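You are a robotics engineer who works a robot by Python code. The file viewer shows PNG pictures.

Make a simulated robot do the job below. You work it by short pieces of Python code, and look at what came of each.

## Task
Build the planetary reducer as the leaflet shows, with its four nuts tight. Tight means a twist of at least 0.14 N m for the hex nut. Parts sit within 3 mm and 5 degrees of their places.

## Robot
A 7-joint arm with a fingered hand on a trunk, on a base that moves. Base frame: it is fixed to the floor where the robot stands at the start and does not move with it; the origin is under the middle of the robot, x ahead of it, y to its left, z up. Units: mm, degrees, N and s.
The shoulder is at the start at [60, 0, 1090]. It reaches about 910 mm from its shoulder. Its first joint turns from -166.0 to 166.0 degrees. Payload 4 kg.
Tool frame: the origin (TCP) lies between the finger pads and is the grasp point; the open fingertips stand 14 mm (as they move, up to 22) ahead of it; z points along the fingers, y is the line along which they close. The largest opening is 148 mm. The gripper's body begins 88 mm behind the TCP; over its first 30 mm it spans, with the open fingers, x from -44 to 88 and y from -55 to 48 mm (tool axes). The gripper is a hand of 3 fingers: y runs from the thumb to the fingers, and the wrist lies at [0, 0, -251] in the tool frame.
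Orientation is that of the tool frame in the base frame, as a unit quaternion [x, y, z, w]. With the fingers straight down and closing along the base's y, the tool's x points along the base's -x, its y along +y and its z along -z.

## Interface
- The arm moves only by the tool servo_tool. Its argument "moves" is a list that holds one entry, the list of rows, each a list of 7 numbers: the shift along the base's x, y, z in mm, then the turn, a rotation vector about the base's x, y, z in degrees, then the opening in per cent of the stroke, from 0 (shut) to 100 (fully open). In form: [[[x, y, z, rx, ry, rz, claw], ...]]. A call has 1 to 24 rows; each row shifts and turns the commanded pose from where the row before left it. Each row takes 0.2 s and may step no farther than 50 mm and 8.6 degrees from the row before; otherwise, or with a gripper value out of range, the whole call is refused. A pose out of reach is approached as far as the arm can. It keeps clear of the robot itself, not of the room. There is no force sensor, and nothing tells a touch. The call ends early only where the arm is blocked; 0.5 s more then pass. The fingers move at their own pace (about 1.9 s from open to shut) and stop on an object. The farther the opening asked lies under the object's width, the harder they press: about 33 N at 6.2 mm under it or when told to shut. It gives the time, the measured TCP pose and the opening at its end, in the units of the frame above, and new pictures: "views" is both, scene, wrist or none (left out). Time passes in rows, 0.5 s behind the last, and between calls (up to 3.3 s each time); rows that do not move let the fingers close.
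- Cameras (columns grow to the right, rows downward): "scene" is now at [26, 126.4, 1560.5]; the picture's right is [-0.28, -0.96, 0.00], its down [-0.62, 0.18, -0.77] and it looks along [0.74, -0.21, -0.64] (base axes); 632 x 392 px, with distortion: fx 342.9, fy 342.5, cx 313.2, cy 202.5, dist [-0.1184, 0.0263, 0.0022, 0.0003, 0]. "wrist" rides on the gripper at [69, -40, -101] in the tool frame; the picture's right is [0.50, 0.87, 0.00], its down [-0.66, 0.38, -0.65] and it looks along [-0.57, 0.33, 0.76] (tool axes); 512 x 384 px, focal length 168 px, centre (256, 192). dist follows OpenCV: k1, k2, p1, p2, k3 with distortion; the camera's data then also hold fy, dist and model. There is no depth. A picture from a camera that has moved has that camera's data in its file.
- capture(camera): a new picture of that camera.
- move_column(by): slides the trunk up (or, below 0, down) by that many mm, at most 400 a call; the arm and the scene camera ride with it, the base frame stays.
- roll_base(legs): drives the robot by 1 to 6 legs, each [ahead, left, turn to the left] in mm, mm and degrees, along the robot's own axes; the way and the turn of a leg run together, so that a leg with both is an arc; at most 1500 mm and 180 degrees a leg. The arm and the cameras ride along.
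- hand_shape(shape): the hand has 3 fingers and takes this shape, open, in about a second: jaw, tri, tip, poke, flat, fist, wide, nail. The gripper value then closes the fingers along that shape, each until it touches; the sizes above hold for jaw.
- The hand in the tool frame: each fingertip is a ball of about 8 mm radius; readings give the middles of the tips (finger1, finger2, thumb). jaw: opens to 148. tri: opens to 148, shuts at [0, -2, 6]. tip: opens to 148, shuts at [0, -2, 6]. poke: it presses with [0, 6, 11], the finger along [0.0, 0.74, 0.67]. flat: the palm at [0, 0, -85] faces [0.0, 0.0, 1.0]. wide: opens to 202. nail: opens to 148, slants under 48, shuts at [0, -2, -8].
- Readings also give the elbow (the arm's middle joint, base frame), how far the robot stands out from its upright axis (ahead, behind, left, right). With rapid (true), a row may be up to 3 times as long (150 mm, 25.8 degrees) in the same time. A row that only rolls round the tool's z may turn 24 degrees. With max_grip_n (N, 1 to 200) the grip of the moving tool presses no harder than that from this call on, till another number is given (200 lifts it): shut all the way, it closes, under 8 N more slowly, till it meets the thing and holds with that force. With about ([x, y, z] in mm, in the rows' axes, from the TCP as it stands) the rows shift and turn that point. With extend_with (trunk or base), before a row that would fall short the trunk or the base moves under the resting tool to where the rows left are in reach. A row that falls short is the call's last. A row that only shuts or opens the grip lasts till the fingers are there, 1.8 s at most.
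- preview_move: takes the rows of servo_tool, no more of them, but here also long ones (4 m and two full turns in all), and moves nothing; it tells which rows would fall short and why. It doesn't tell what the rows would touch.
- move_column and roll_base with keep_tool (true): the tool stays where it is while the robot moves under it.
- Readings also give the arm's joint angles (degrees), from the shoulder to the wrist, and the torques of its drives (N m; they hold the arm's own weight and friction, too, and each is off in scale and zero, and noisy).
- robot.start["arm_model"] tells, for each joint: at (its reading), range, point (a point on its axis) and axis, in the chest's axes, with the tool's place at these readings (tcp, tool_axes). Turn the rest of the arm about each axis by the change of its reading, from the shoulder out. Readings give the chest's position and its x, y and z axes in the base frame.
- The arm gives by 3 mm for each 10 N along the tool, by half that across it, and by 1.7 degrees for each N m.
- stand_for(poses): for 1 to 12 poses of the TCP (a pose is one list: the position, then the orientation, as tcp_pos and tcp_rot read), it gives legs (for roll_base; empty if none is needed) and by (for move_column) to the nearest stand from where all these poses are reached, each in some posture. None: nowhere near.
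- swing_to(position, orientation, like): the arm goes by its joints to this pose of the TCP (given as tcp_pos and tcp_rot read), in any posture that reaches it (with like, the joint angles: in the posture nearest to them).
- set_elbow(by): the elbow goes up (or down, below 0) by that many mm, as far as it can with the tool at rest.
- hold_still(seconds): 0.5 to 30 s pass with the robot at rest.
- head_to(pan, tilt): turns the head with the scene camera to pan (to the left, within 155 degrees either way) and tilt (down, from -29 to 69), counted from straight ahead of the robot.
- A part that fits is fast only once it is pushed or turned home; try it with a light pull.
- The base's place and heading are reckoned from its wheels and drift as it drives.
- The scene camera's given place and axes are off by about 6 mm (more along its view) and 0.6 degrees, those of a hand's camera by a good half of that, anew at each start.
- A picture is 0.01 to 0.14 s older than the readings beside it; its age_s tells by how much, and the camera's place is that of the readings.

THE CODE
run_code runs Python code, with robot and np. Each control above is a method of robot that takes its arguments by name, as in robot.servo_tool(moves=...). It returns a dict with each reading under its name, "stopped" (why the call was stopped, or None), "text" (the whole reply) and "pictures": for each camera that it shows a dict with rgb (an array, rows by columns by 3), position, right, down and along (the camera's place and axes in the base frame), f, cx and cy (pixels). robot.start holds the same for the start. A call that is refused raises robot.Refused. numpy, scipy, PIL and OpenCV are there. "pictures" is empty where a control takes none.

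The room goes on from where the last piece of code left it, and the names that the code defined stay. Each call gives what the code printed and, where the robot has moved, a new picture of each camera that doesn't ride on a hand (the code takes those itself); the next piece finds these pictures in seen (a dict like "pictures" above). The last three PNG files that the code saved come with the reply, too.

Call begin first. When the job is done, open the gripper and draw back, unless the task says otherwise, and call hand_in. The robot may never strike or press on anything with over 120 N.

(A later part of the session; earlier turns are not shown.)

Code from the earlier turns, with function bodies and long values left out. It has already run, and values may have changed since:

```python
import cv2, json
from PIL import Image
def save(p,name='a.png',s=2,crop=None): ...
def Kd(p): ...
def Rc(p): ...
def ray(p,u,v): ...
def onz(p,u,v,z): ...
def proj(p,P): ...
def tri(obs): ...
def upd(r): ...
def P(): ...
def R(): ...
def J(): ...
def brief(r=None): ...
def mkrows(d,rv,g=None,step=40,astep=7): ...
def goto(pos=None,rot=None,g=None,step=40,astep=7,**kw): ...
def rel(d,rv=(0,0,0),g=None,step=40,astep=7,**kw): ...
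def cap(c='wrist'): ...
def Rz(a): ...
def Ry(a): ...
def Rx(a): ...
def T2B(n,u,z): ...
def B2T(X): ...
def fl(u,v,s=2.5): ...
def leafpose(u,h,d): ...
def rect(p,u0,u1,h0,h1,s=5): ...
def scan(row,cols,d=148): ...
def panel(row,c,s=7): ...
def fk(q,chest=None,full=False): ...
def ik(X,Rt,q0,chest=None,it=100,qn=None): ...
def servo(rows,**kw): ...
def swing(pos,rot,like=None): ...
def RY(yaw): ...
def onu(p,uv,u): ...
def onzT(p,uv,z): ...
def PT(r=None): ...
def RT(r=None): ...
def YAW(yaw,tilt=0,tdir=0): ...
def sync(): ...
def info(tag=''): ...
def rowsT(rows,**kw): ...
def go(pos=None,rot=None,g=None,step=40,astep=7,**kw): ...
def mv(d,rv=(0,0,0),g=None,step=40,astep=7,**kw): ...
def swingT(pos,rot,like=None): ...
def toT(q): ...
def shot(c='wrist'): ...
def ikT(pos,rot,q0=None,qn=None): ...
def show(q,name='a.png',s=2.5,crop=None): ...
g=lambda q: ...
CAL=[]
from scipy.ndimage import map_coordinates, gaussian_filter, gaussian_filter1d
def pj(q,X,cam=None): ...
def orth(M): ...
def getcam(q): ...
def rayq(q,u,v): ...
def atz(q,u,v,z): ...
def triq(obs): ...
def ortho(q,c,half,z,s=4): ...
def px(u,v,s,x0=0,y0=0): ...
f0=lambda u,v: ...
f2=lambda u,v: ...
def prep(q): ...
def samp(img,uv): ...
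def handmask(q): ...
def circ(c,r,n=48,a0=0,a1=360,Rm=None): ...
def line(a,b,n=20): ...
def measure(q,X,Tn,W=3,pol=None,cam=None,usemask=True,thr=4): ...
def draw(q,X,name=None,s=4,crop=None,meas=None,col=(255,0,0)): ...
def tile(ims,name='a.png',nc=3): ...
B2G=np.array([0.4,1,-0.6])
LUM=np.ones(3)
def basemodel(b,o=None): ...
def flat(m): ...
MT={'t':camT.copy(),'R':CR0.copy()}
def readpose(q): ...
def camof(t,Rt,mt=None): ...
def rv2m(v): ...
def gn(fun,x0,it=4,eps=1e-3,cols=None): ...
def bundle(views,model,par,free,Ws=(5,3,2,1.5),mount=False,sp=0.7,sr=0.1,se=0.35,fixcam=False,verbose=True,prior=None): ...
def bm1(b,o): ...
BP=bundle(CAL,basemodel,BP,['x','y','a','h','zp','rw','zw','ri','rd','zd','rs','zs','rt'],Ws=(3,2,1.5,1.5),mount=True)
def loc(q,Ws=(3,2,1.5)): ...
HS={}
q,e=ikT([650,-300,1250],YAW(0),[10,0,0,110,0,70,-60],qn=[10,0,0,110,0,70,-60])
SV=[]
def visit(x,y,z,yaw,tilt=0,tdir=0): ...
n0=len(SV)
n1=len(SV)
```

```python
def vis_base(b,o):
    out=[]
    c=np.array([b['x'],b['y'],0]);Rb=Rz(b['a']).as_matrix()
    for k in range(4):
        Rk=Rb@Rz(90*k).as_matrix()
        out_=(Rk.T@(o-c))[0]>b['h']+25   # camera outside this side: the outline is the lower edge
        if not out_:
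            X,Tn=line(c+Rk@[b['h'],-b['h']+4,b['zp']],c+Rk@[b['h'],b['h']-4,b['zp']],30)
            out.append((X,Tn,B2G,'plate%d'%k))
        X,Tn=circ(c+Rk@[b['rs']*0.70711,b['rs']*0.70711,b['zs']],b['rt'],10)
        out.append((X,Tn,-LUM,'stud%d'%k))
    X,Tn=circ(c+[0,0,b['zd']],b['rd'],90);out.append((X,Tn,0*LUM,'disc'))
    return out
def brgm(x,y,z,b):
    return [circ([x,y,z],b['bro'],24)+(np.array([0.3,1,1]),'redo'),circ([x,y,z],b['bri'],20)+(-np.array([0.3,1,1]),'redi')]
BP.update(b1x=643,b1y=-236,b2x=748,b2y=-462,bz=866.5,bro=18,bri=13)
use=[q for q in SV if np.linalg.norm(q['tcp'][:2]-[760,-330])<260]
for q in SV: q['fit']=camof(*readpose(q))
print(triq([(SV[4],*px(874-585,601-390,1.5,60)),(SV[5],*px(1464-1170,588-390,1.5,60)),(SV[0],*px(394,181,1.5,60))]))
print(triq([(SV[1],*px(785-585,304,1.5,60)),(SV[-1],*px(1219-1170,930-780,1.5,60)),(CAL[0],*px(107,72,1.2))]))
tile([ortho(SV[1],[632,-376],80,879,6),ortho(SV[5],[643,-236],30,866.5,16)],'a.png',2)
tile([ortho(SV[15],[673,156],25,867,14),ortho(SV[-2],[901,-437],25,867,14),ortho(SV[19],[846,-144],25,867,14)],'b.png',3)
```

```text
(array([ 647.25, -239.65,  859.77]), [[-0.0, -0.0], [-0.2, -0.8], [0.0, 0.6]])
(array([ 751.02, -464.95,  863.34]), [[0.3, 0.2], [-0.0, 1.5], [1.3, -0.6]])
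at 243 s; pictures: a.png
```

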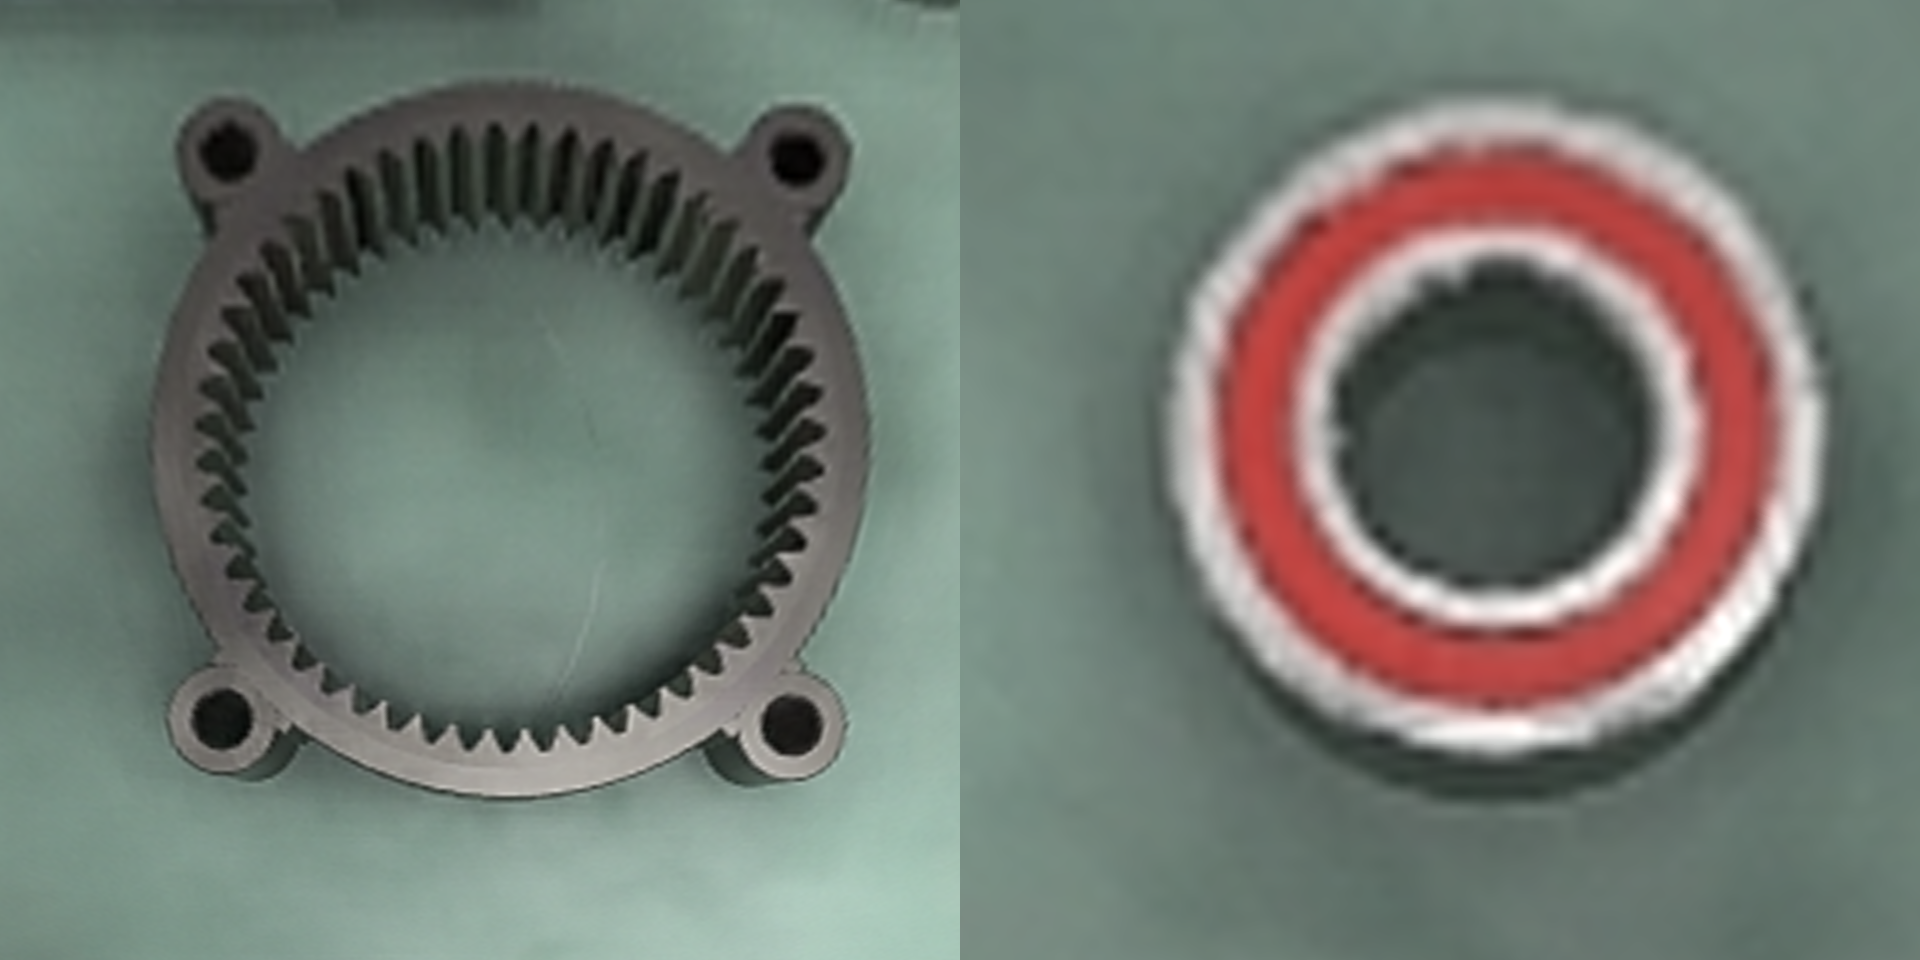

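```python
BP.update(b1x=646.5,b1y=-239.6,b2x=750,b2y=-464,bz=863,bro=17.7,bri=12.7,rx=638.5,ry=-381.2,rz=877,ra=-0.7,rro=60.5,rh=5.2)
def ringouter(x,y,z,a,b,o=None):
    out=[]
    for k in range(4):
        out.append(circ([x,y,z],b['rro'],16,a+45+90*k+12,a+45+90*k+78)+(0*LUM,'ro'))
        c=np.array([x,y,z])+Rz(a+45+90*k).apply([b['rs'],0,0])
        out.append(circ(c,b['rh'],12)+(LUM,'hole'))
    return out
def m2(b,o): return vis_base(b,o)+brgm(b['b1x'],b['b1y'],b['bz'],b)+brgm(b['b2x'],b['b2y'],b['bz'],b)+ringouter(b['rx'],b['ry'],b['rz'],b['ra'],b)
V=CAL+SV[:7]+SV[18:]
fr=['b1x','b1y','b2x','b2y','bz','bro','bri','rx','ry','rz','ra','rro','rh']
BP=bundle(V,m2,BP,fr,Ws=(4,3,2))
BP=bundle(V,m2,BP,fr+['x','y','a','h','zp','rd','zd','rs','zs','rt'],Ws=(2,1.5,1.5),mount=True,sp=0.45,sr=0.06)
print(np.array([q['D'] for q in V]).std(0))
tile([draw(q,flat(m2(BP,getcam(q)[0]))[0],s=2.5,crop=(70,0,440,290)) for q in (SV[0],SV[3],SV[5],CAL[10])],'a.png',2)
tile([ortho(SV[15],[677,153],25,864,12),ortho(SV[-2],[903,-439],25,864,12),ortho(SV[19],[848,-146],25,864,12)],'b.png',3)
```

```text
b1x=647.55(0.07) b1y=-239.73(0.06) b2x=752.91(0.07) b2y=-465.14(0.09) bz=864.74(0.09) bro=17.86(0.03) bri=12.82(0.03) rx=639.68(0.06) ry=-380.50(0.06) rz=876.42(0.08) ra=-0.59(0.04) rro=60.63(0.03) rh=4.80(0.03) | n,med [250.28   0.15]
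b1x=647.03(0.15) b1y=-240.18(0.15) b2x=753.33(0.16) b2y=-465.74(0.17) bz=864.62(1.94) bro=17.89(0.03) bri=12.83(0.03) rx=639.53(0.16) ry=-381.30(0.16) rz=876.24(1.94) ra=-0.41(0.06) rro=60.80(0.05) rh=4.76(0.03) x=817.12(0.08) y=-301.19(0.08) a=1.51(0.04) h=85.18(0.06) zp=864.73(1.94) rd=77.78(0.05) zd=882.29(1.94) rs=68.15(0.05) zs=950.12(1.94) rt=2.97(0.02) | n,med [247.64   0.15]
mount [  69.68  -41.87 -101.21] [ 0.12 -0.28 -0.2 ] sd [0.11 0.11 1.94 0.02 0.02 0.04]
[0.31 0.4  0.35 0.03 0.02 0.03]
at 243 s; pictures: a.png, b.png
```

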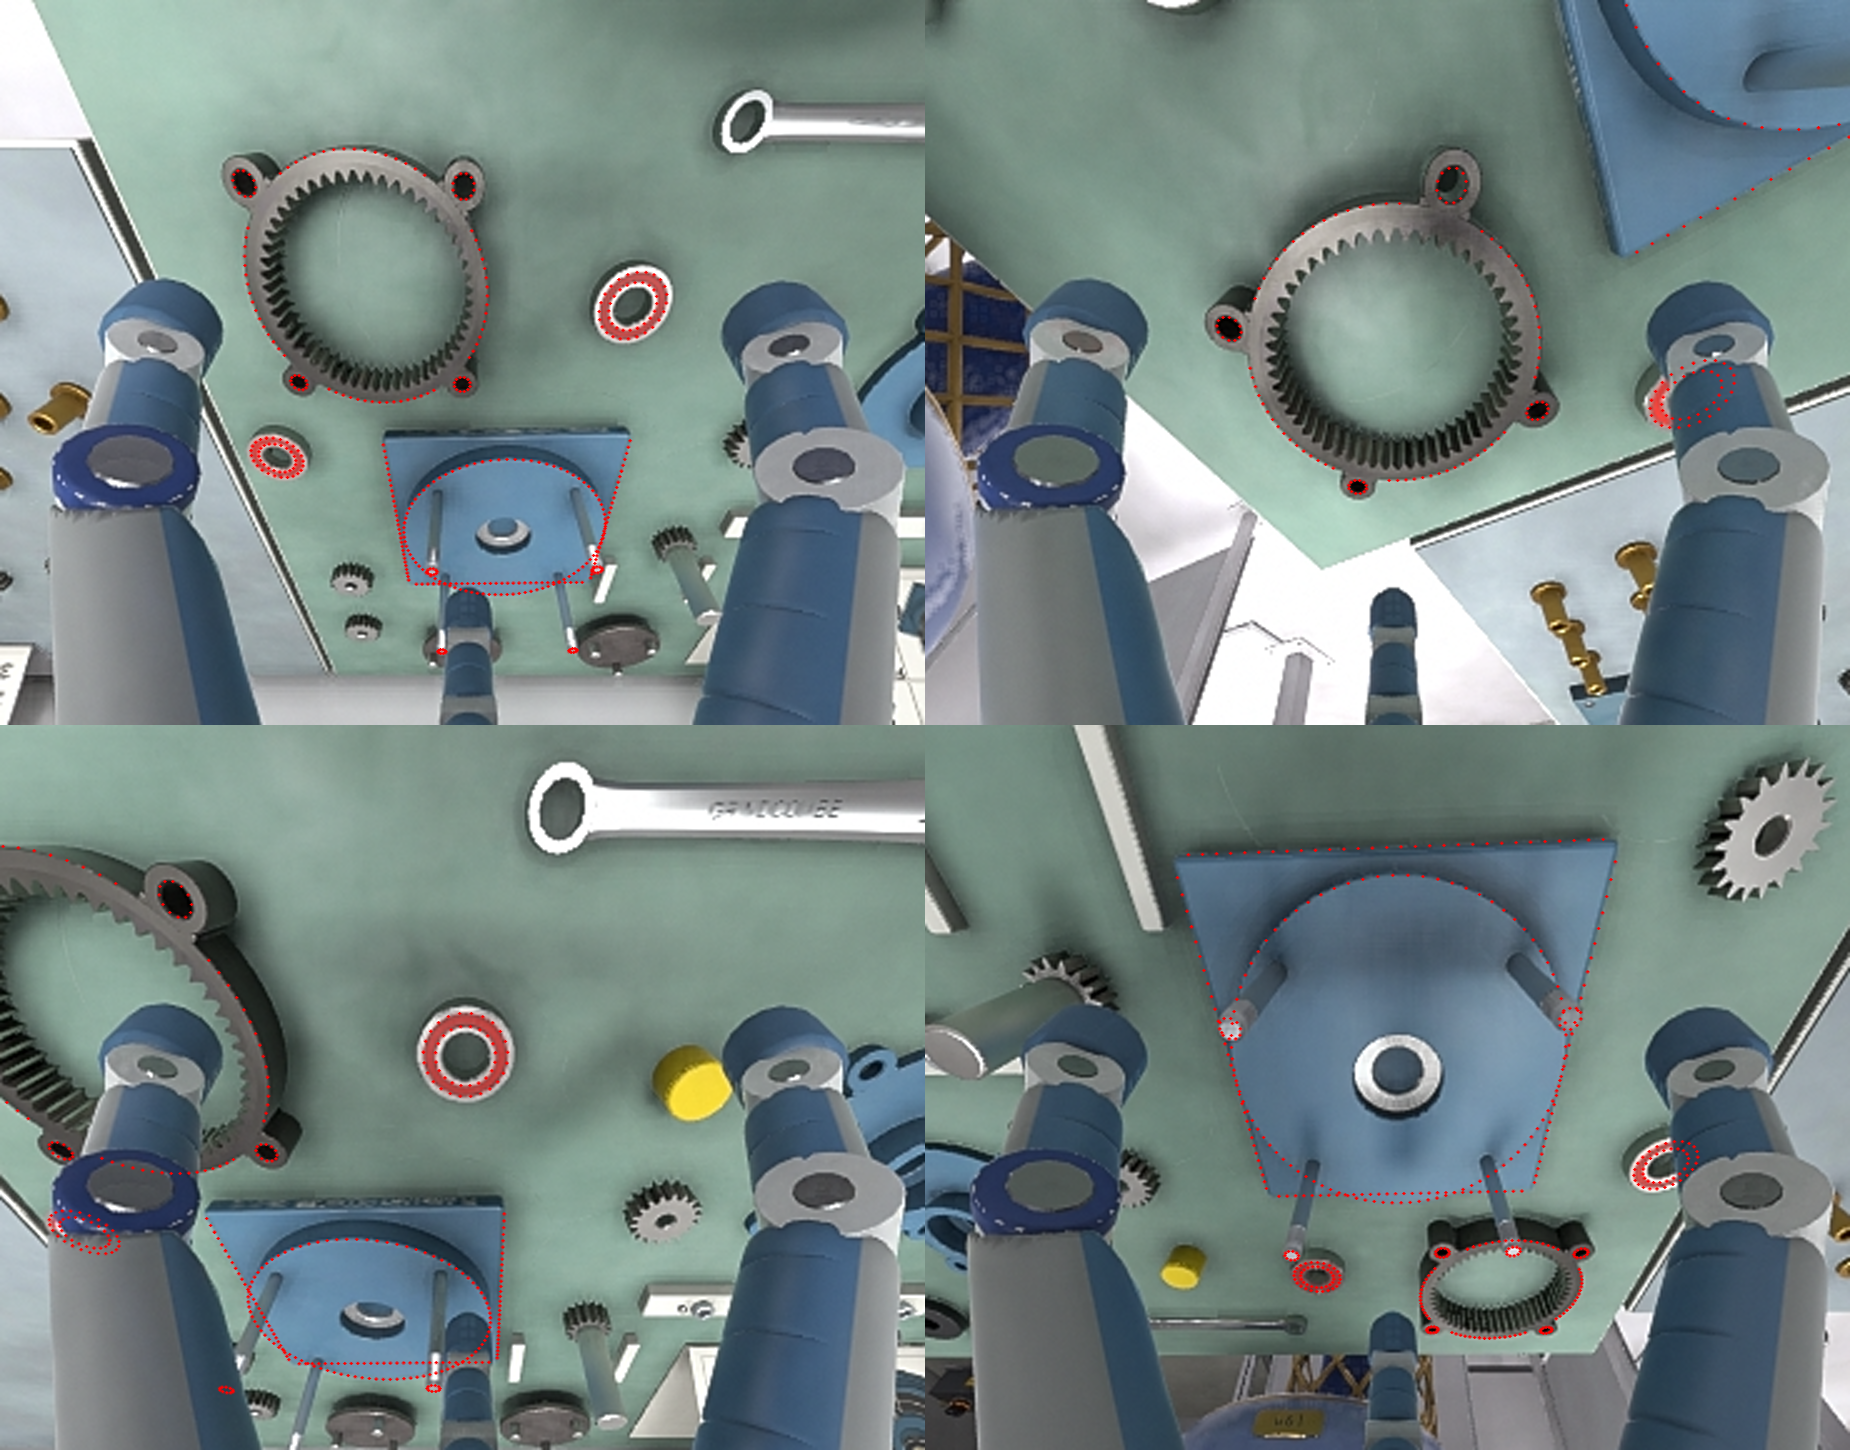

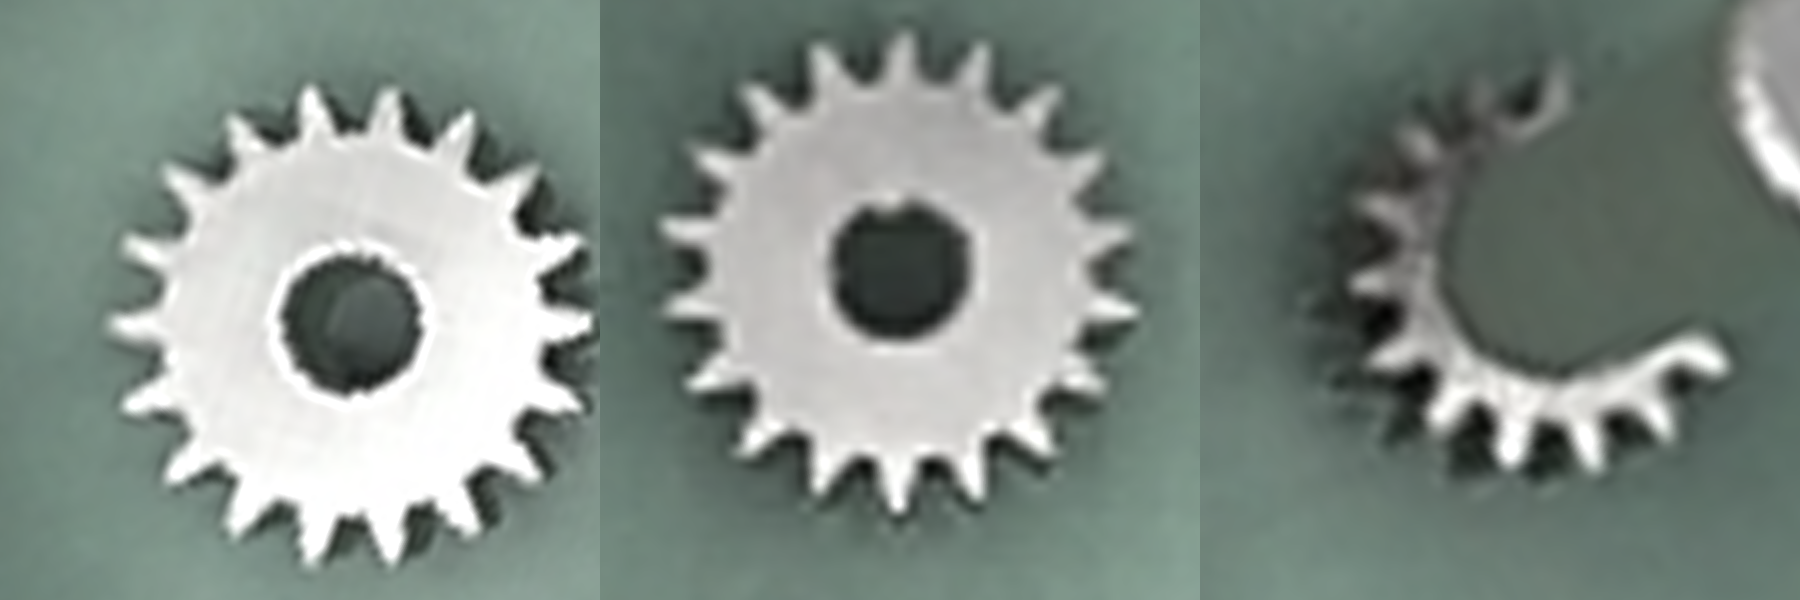

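```python
for q in SV:
    if not any(q is v for v in V): q['fit']=camof(*readpose(q))
ZT=852.4
def pose2R(b,k=''): return rv2m([b.get(k+'tx',0),b.get(k+'ty',0),0])@Rz(b.get(k+'a',0)).as_matrix()
def gearloc(N,rr,rp,hw,slope):
    X=[];Tn=[]
    for i in range(N):
        Rk=Rz(360*i/N).as_matrix()
        X+=[Rk@[rp,-hw,0],Rk@[rp,hw,0],Rz(360*(i+.5)/N).apply([rr,0,0])]
        Tn+=[Rk@[np.cos(slope),np.sin(slope),0],Rk@[-np.cos(slope),np.sin(slope),0],Rz(360*(i+.5)/N).apply([0,1,0])]
    return np.array(X),np.array(Tn)
from functools import lru_cache
gearloc=lru_cache(200)(gearloc)
def xf(m,b,k=''):
    Rm=pose2R(b,k);c=np.array([b[k+'x'],b[k+'y'],b[k+'z']])
    return [(c+e[0]@Rm.T,e[1]@Rm.T)+tuple(e[2:]) for e in m]
def planet_l(b): return [gearloc(18,b['rr'],17.8,b['hw'],0.3)+(-LUM,'teeth'),circ([0,0,0],b['rb'],16)+(LUM,'bore')]
def planet(b,o=None): return xf(planet_l(b),b)
def phase(q,c,N,r0,r1,Rm=np.eye(3),arc=None,cam=None):
    "angle (deg) of a bright tooth, from the N-th harmonic"
    t=np.radians(np.arange(0,360,0.5));rs=np.linspace(r0,r1,5)
    X=np.array(c)+(rs[:,None,None]*np.stack([np.cos(t),np.sin(t),0*t],-1)[None])@Rm.T
    uv=pj(q,X,cam);I=np.log(samp(prep(q),uv).mean(-1).clip(5,255)).mean(0)
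    m=handmask(q);w=(m[np.clip(uv[2,:,1].round().astype(int),0,m.shape[0]-1),np.clip(uv[2,:,0].round().astype(int),0,m.shape[1]-1)]==0)*1.0
    if arc is not None: w=np.ones(len(t))*(np.abs((np.degrees(t)-arc[0]+180)%360-180)<arc[1])
    I=I-gaussian_filter1d(I,720/N/2,mode='wrap')
    z=np.sum(w*I*np.exp(1j*N*t))/max(w.sum(),1)
    return np.degrees(np.angle(z))/N,abs(z)
def seesit(q,c,maxd=260):
    p_=pj(q,c);return np.linalg.norm(getcam(q)[0]-c)<maxd and 25<p_[0]<487 and 25<p_[1]<330 and handmask(q)[int(p_[1]),int(p_[0])]==0
PL={}
for k,c in {'pl1':(688,220),'pl2':(675,149),'pl3':(560,224),'pl4':(738,-124),'pl5':(992,-444),'pl6':(905.5,-439)}.items():
    b=dict(x=c[0],y=c[1],z=864.4,a=0,rr=15.8,hw=1.1,rb=5.9)
    vs=[q for q in SV+CAL if seesit(q,np.array([*c,864.4]),280)]
    b=bundle(vs,lambda b,o:planet(b)[1:],b,['x','y'],Ws=(5,3),fixcam=True,verbose=False)
    ph=[phase(q,[b['x'],b['y'],b['z']],18,17,19) for q in vs];b['a']=np.degrees(np.angle(sum(m*np.exp(1j*18*np.radians(a_)) for a_,m in ph)))/18
    print(k,len(vs),end=' ');b=bundle(vs,planet,b,['x','y','z','a','rr','hw','rb'],Ws=(1.5,1.2,1),fixcam=True);b['vs']=vs;PL[k]=b
tile([draw(b['vs'][int(np.argmin([np.linalg.norm(getcam(q)[0]-[b['x'],b['y'],b['z']]) for q in b['vs']]))],flat(planet(b))[0],s=6) for b in PL.values()],'a.png',3)
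print([(N,round(phase(SV[1],[BP['rx'],BP['ry'],BP['rz']],N,50.5,52.5)[1],3)) for N in range(46,57)])
```

```text
pl1 5 x=686.14(0.17) y=215.27(0.12) z=866.09(0.24) a=-5.49(0.26) rr=15.94(0.10) hw=1.21(0.08) rb=5.81(0.11) | n,med [56.6   0.37]
pl2 5 x=675.18(0.06) y=147.90(0.06) z=866.91(0.11) a=-9.61(0.17) rr=15.60(0.07) hw=1.03(0.05) rb=5.73(0.07) | n,med [59.8   0.33]
pl3 3 x=558.48(0.13) y=220.25(0.22) z=866.16(0.37) a=-5.30(0.33) rr=15.62(0.19) hw=1.15(0.10) rb=6.00(0.28) | n,med [30.    0.37]
pl4 8 x=740.26(0.04) y=-126.36(0.05) z=866.91(0.07) a=2.47(0.15) rr=15.69(0.06) hw=1.11(0.04) rb=5.58(0.06) | n,med [64.88  0.22]
pl5 3 x=992.69(0.21) y=-442.00(0.14) z=866.87(0.38) a=8.23(0.30) rr=15.68(0.12) hw=1.16(0.09) rb=5.42(0.13) | n,med [66.    0.12]
pl6 5 x=904.95(0.05) y=-439.06(0.09) z=866.61(0.17) a=-0.60(0.16) rr=15.65(0.06) hw=1.03(0.05) rb=5.66(0.07) | n,med [69.6   0.13]
[(46, np.float64(0.018)), (47, np.float64(0.024)), (48, np.float64(0.024)), (49, np.float64(0.023)), (50, np.float64(0.088)), (51, np.float64(0.31)), (52, np.float64(0.016)), (53, np.float64(0.03)), (54, np.float64(0.024)), (55, np.float64(0.026)), (56, np.float64(0.006))]
at 243 s; pictures: a.png
```

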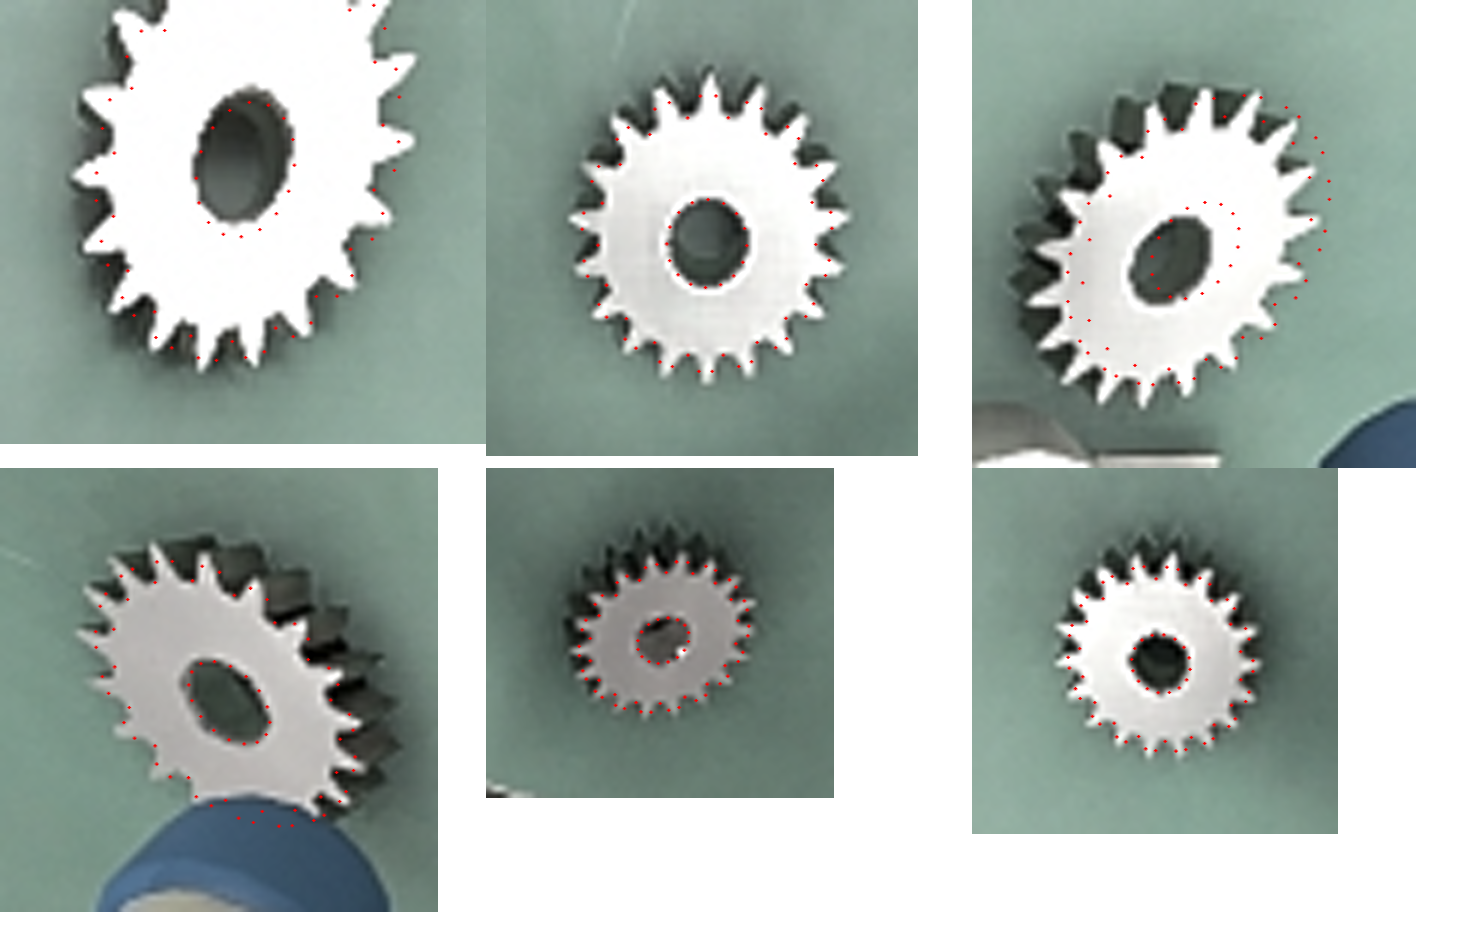

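```python
g15=lambda i,u,v: px(u-585*(i%3),v-390*(i//3),1.5,60)
S1=SV[18:]
print('carA pins',[triq([(S1[3],*g15(3,*a_)),(S1[4],*g15(4,*b_))]) for a_,b_ in [((344,632),(937,553)),((280,638),(912,626)),((314,677),(984,606))]])
print('carB pins',[triq([(S1[5],*g15(5,*a_)),(S1[6],*g15(6,*b_))]) for a_,b_ in [((1477,610),(263,992)),((1428,644),(195,951)),((1482,664),(208,1020))]])
print('sun top',triq([(S1[1],*g15(1,879,222)),(S1[2],*g15(2,1465,233)),(S1[4],*g15(4,676,500))]))
print('cap',triq([(SV[6],*g15(6,283,969)),(S1[0],*g15(0,263,63))]))
print('cover hub',triq([(SV[7],*g15(7,885,1001)),(SV[9],*g15(0,239,167))]))
print('cover ear',triq([(SV[7],*g15(7,794,970)),(SV[8],*g15(8,1450,878))]),triq([(SV[7],*g15(7,917,890)),(SV[8],*g15(8,1551,985))]))
print('seal',triq([(SV[16],*g15(7,875,842)),(SV[17],*g15(8,1408,957))]))
tile([ortho(SV[9],[699,-13],80,858.5,5),ortho(S1[4],[1009,-162],50,872,8),ortho(S1[6],[1015,-333],50,872,8),ortho(SV[13],[797,182],80,876.2,5)],'a.png',2)
```

```text
carA pins [(array([ 986.85, -135.26,  889.76]), [[-0.1, 0.2], [-0.1, -0.3]]), (array([ 994.51, -192.47,  888.84]), [[-0.2, 0.3], [-0.2, -0.3]]), (array([1041.77, -158.1 ,  887.22]), [[0.1, -0.1], [0.1, 0.2]])]
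carB pins [(array([ 987.06, -321.44,  888.09]), [[0.1, 0.1], [0.1, -0.1]]), (array([1023.13, -366.41,  884.91]), [[-0.1, -0.2], [-0.1, 0.3]]), (array([1043.38, -314.21,  889.47]), [[-0.0, -0.1], [-0.1, 0.1]])]
sun top (array([ 849.79, -148.06,  933.27]), [[-0.5, 0.1], [-0.3, 0.2], [0.0, -0.5]])
cap (array([ 658.02, -139.95,  874.01]), [[-0.1, 0.0], [0.1, -0.0]])
cover hub (array([703.37, -13.75, 868.48]), [[-1.0, 0.4], [1.4, 0.1]])
cover ear (array([654.4 , -60.41, 857.96]), [[0.4, 0.4], [0.3, -0.6]]) (array([655.46,  36.68, 857.94]), [[0.3, 0.5], [0.3, -0.3]])
seal (array([584.27, 111.47, 863.27]), [[0.1, -1.0], [0.5, 0.3]])
at 243 s; pictures: a.png
```

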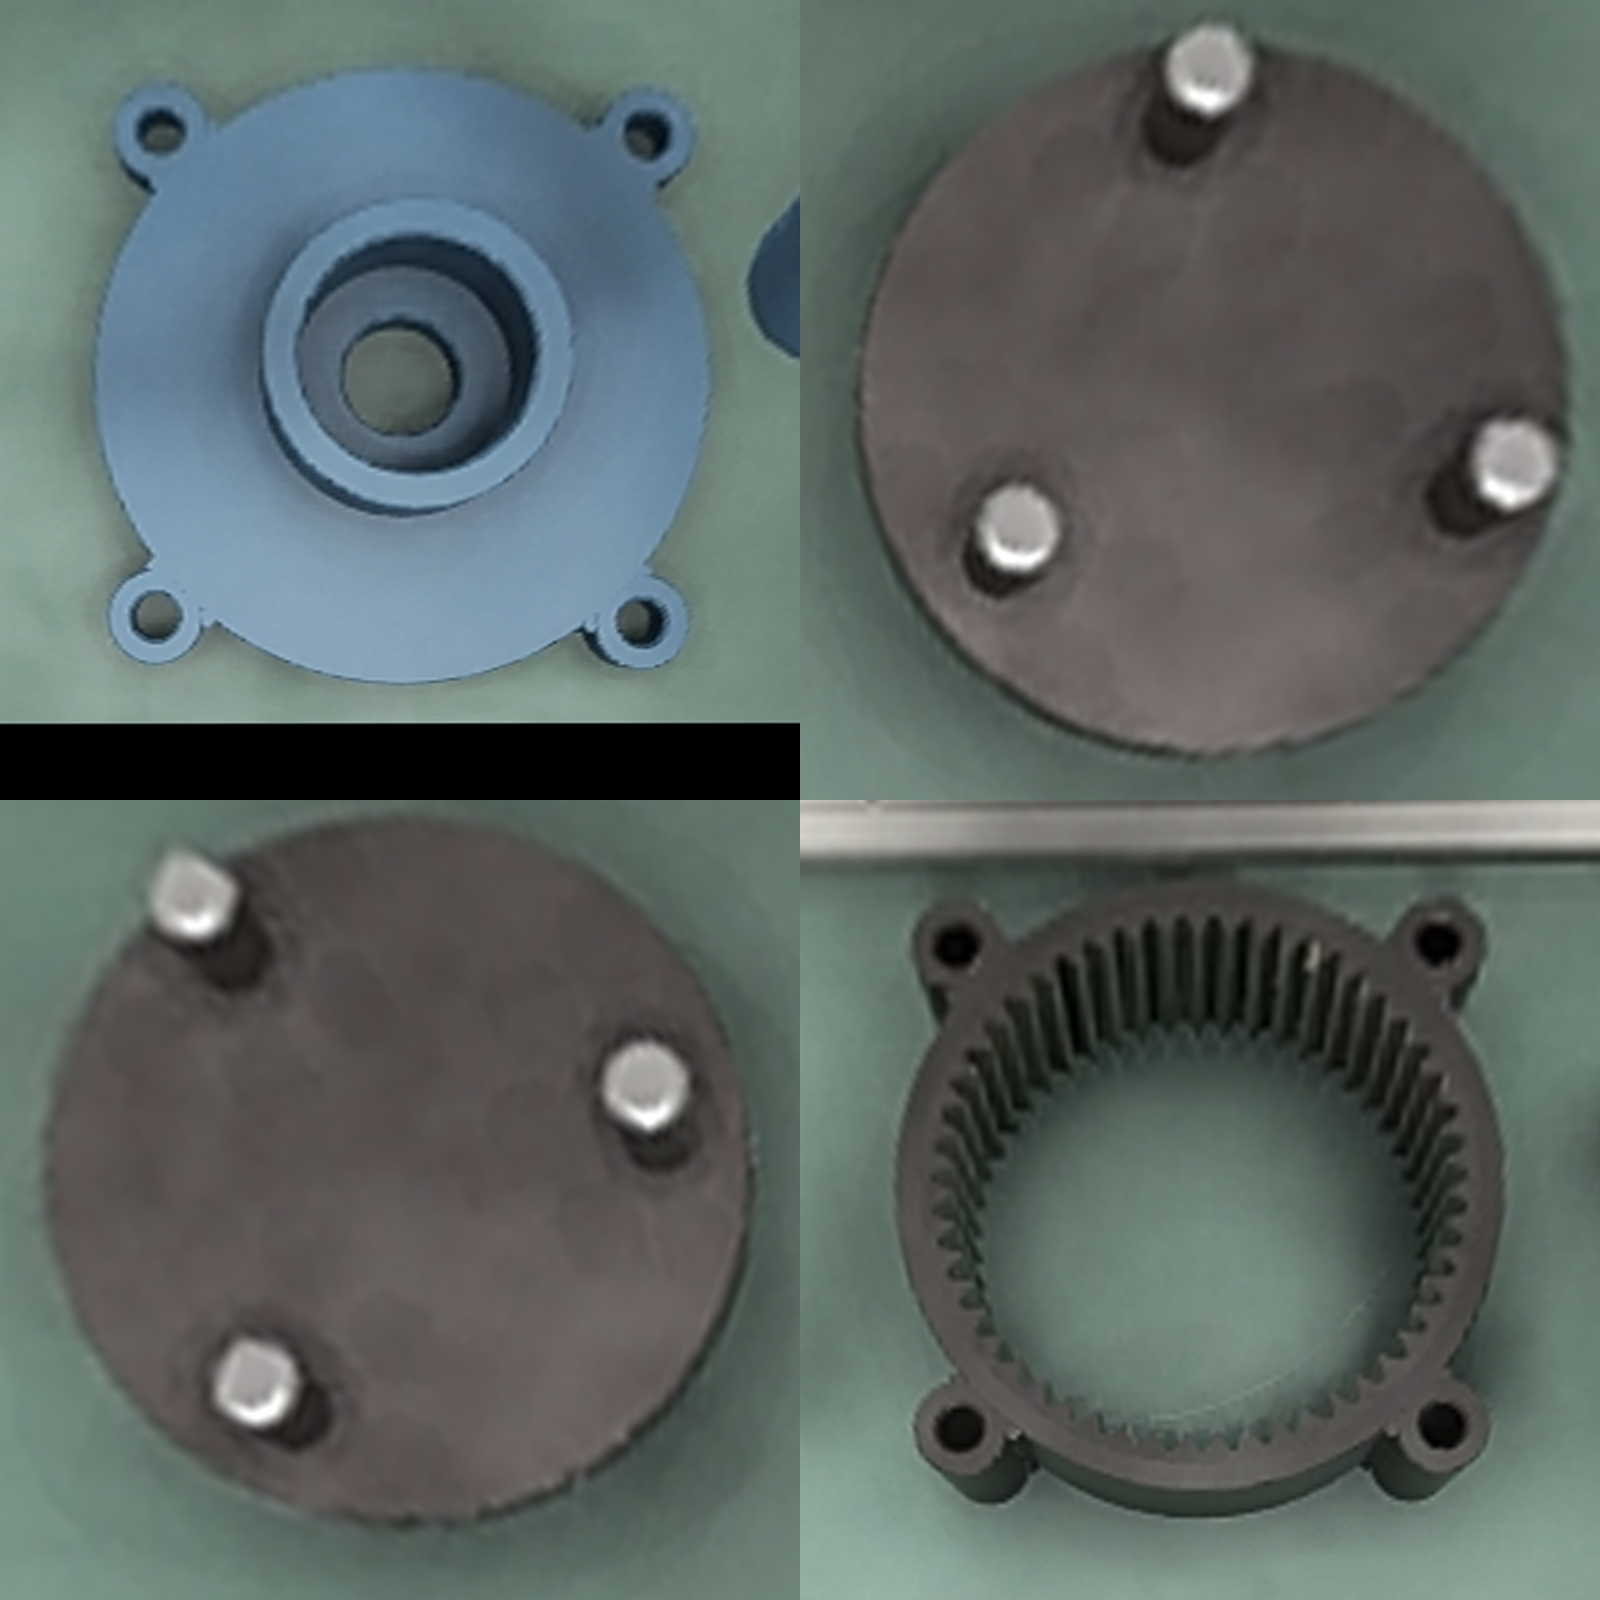

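```python
def carrier_l(b,o=None):
    out=[circ([0,0,0],b['rc'],48)+(np.array([0.3,1,0.8]),'disc')]
    for k in range(3): out.append(circ(Rz(120*k).apply([b['rp'],0,b['hp']]),b['rpin'],12)+(-LUM,'pin'))
    return out
def carrier(b,o=None): return xf(carrier_l(b),b)
CA=dict(x=1008,y=-162,z=874,a=6.5,rc=43,rp=33,hp=13.5,rpin=4.8);CB=dict(CA,x=1017.5,y=-334,a=38)
for b in (CA,CB):
    vs=[q for q in SV+CAL if seesit(q,np.array([b['x'],b['y'],874]),300)];print(len(vs),end=' ')
    b.update(bundle(vs,carrier,b,['x','y','z','a','rc','rp','hp','rpin'],Ws=(3,2,1.5,1.2),fixcam=True));b['vs']=vs
def cover_l(b):
    out=[circ([0,0,b['hh']],b['rhi'],36)+(LUM,'hubin'),circ([0,0,b['hh']],b['rho'],36)+(0*LUM,'hubout')]
    for k in range(4):
        out.append(circ([0,0,0],b['rro'],16,45+90*k+12,45+90*k+78)+(0*LUM,'ro'))
        out.append(circ(Rz(45+90*k).apply([b['rs'],0,0]),b['rh'],12)+(0*LUM,'hole'))
    return out
def cover(b,o=None): return xf(cover_l(b),b)
CV=dict(x=703.5,y=-13,z=858.3,a=-0.6,rro=60.8,rs=68.1,rh=4.8,hh=12,rhi=22,rho=28.5)
vs=[q for q in SV if seesit(q,np.array([CV['x'],CV['y'],860]),260)];print(len(vs),end=' ')
CV=bundle(vs,cover,CV,list(CV),Ws=(3,2,1.5,1.2),fixcam=True);CV['vs']=vs
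def ring_l(b): return ringouter(0,0,0,0,b)
def ring(b,o=None): return xf(ring_l(b),b)
RA=dict(x=796,y=181,z=876.2,a=0,rro=60.8,rs=68.1,rh=4.8)
vs=[q for q in SV if seesit(q,np.array([RA['x'],RA['y'],876]),260)];print(len(vs),end=' ')
RA=bundle(vs,ring,RA,['x','y','z','a'],Ws=(4,3,2,1.5),fixcam=True);RA['vs']=vs
RB=dict(x=BP['rx'],y=BP['ry'],z=BP['rz'],a=BP['ra'],rro=60.8,rs=68.1,rh=4.8)
def disc1(b,o=None): return [circ([b['x'],b['y'],b['z']],b['r'],30)+(b['pol'],'c')]
CAP=dict(x=658,y=-140,z=874,r=13,pol=np.array([-1,-.7,1]));vs=[q for q in SV+CAL if seesit(q,np.array([658,-140,874]),260)]
CAP=bundle(vs,disc1,CAP,['x','y','z','r'],Ws=(3,2,1.5),fixcam=True);CAP['vs']=vs
SUN=dict(x=849.8,y=-148,z=933,r=9.5,pol=-LUM);vs=[q for q in SV+CAL if seesit(q,np.array([850,-148,933]),260)]
SUN=bundle(vs,disc1,SUN,['x','y','z','r'],Ws=(3,2,1.5),fixcam=True);SUN['vs']=vs
def seal(b,o=None): return xf([circ([0,0,0],b['ro'],36)+(0*LUM,'o'),circ([0,0,0],b['ri'],20)+(0*LUM,'i')],b)
SE=dict(x=584.3,y=112,z=861,ro=28,ri=11);vs=[q for q in SV if seesit(q,np.array([584,112,861]),240)]
SE=bundle(vs,seal,SE,list(SE),Ws=(3,2,1.5),fixcam=True);SE['vs']=vs
def nearest(b): return b['vs'][int(np.argmin([np.linalg.norm(pj(q,[b['x'],b['y'],b['z']])-[256,130]) for q in b['vs']]))]
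tile([draw(nearest(b),flat(m(b))[0],s=s_) for b,m,s_ in ((CA,carrier,5),(CB,carrier,5),(CV,cover,3),(RA,ring,3),(SE,seal,5),(SUN,disc1,8))],'a.png',3)
```

```text
3 x=1007.87(0.21) y=-162.31(0.11) z=874.43(0.41) a=7.46(0.22) rc=44.53(0.13) rp=32.91(0.14) hp=14.62(0.33) rpin=4.68(0.09) | n,med [65.    0.17]
7 x=1018.20(0.11) y=-333.47(0.05) z=873.00(0.19) a=37.25(0.12) rc=44.75(0.08) rp=32.89(0.07) hp=14.74(0.15) rpin=4.83(0.05) | n,med [63.43  0.24]
5 x=703.51(0.04) y=-12.53(0.04) z=860.47(0.12) a=-0.66(0.06) rro=60.60(0.05) rs=67.93(0.08) rh=4.88(0.05) hh=15.51(0.16) rhi=21.65(0.05) rho=27.65(0.05) | n,med [165.2    0.32]
3 x=799.96(0.11) y=182.25(0.08) z=876.62(0.12) a=0.41(0.11) | n,med [94.    0.38]
x=658.73(0.07) y=-139.86(0.12) z=874.69(0.16) r=13.05(0.05) | n,med [25.75  0.37]
x=850.05(0.07) y=-148.66(0.06) z=932.31(0.08) r=9.06(0.04) | n,med [26.7  0.5]
x=584.91(0.10) y=112.00(0.09) z=863.56(0.50) ro=27.48(0.12) ri=10.95(0.09) | n,med [51.    0.28]
at 243 s; pictures: a.png
```

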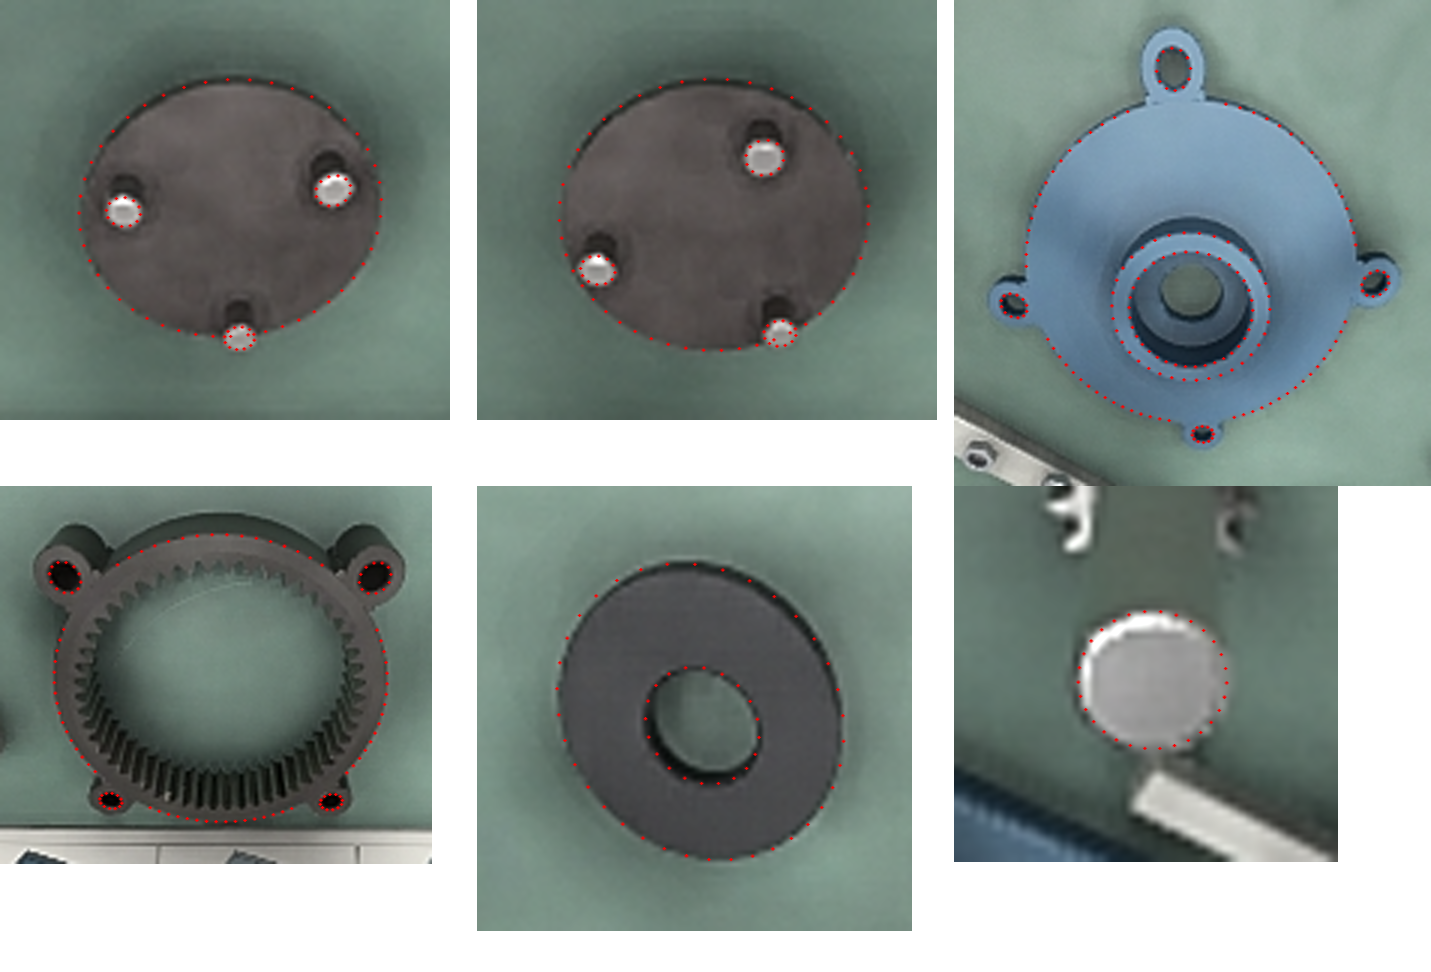

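```python
sync();go([850,-350,1030],YAW(-20))
TV=[]
for tilt,td,yaw in [(25,0,0),(25,90,0),(20,180,0),(25,-90,0),(25,0,-90),(25,90,-90),(20,180,-90),(25,-90,-90)]:
    sync();go([817,-301,1020],YAW(yaw,tilt,td));TV.append(shot())
sync();go([800,-300,1020],YAW(0));info()
fr2=fr+['x','y','a','h','zp','rd','zd','rs','zs','rt']
BP=bundle(V+TV,m2,BP,fr2,Ws=(3,2,1.5,1.5),mount=True,sp=0.45,sr=0.06)
print(np.array([q['D'] for q in TV]))
```

```text
t 263.1 cmd [ 800. -300. 1020.] err [2.4 0.8 0.7] rot err [-0.16 -0.43  0.31] w 147.9 J [6.8, 24.5, 0.3, 104.2, -0.2, 50.9, -67.0] cz 1156.0
b1x=647.05(0.14) b1y=-240.12(0.13) b2x=753.35(0.15) b2y=-465.68(0.16) bz=861.43(0.41) bro=17.89(0.03) bri=12.85(0.03) rx=639.53(0.15) ry=-381.27(0.15) rz=873.05(0.41) ra=-0.42(0.05) rro=60.80(0.05) rh=4.76(0.03) x=817.13(0.08) y=-301.14(0.08) a=1.51(0.04) h=85.19(0.06) zp=861.54(0.42) rd=77.77(0.05) zd=879.12(0.41) rs=68.16(0.05) zs=946.91(0.40) rt=2.97(0.02) | n,med [254.2    0.15]
mount [ 69.67 -41.9  -98.01] [ 0.11 -0.29 -0.2 ] sd [0.1  0.1  0.4  0.01 0.02 0.04]
[[-0.04  0.12  0.11  0.    0.01  0.01]
 [ 0.36 -0.37 -0.08 -0.01 -0.01 -0.03]
 [-0.72 -0.21 -0.39 -0.01 -0.    0.04]
 [-0.09 -0.81  0.2  -0.02 -0.    0.02]
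 [-0.21 -0.87 -0.43  0.01  0.01 -0.01]
 [-0.61 -0.1   0.08 -0.02  0.02 -0.02]
 [ 0.36  0.14 -0.11  0.    0.    0.02]
 [ 0.45  0.38  0.81  0.   -0.01 -0.03]]
at 263 s; pictures: scene
```

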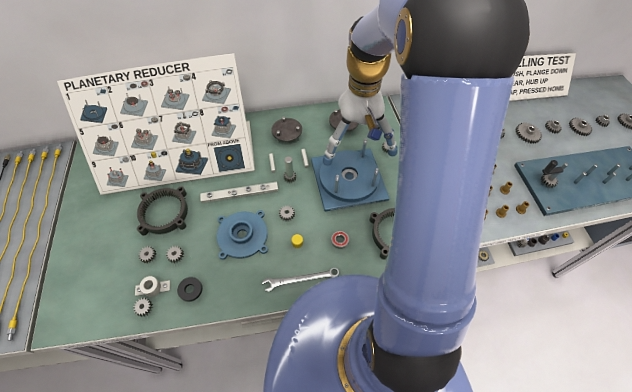

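```python
ZT=849.2
for b in list(PL.values())+[CA,CB,CV,RA,RB,CAP,SUN,SE]: b['z']-=3.2
for q in SV:
    if not any(q is v for v in V): q['fit']=camof(*readpose(q))
FANG=(30,150,270)
def fingerpts(tips,n=8):
    "spheres (centre, radius) along the three fingers, tool frame"
    out=[]
    for t,ang in zip(np.array(tips,float),FANG):
        d=np.array([np.cos(np.radians(ang)),np.sin(np.radians(ang)),0]);r_=t@d
        if t[2]>-2:
            m=d*np.interp(r_,[7,15,22,29,41,52,60,70,82],[42,46,50,54.5,62,68,72,76,79])+[0,0,np.interp(r_,[7,41,70,82],[-44,-48,-52,-53])]
            j=t+(m-t)*0.39
        else:
            m=d*np.interp(r_,[7,15,29],[52,57,64])+[0,0,-49];j=t+d*20+[0,0,-8.5]
        k=d*33+[0,0,-92]
        for a_,b_,r0,r1 in((t,j,8.7,9.3),(j,m,9,10),(m,k,10,10)):
            for s_ in np.linspace(0,1,n): out.append(np.r_[a_+(b_-a_)*s_,r0+(r1-r0)*s_])
    return np.array(out)
def tipsat(r_,z=6): return [[r_*np.cos(np.radians(a_)),r_*np.sin(np.radians(a_)),z] for a_ in FANG]
SPH=np.array([[np.cos(a_)*np.cos(e_),np.sin(a_)*np.cos(e_),np.sin(e_)] for a_ in np.arange(0,6.28,0.4) for e_ in np.arange(-1.4,1.5,0.4)])
def handmask(q):
    if 'mask' in q: return q['mask']
    m=np.zeros(q['rgb'].shape[:2],np.uint8)
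    if q.get('cam')=='wrist':
        for s_ in fingerpts(q['r']['fingertips']):
            uv=pj(q,s_[:3]+SPH*(s_[3]+1.0),(MT['t'],MT['R']))
            cv2.fillConvexPoly(m,cv2.convexHull(uv.round().astype(np.int32)),1)
        m[318:]=1
    q['mask']=m;return m
ims=[]
for k in [('tri',100),('tri',70),('tri',50),('tri',30),('tri',15),('nail',15)]:
    q=HS[k][0];q.pop('mask',None);m=handmask(q);im=q['rgb'].copy()
    cs,_=cv2.findContours(m,cv2.RETR_LIST,cv2.CHAIN_APPROX_NONE);cv2.drawContours(im,cs,-1,(255,0,0),1);ims.append(cv2.resize(im[80:340,70:440],None,fx=1.7,fy=1.7))
tile(ims,'a.png',3)
```

```text
at 263 s; pictures: a.png
```

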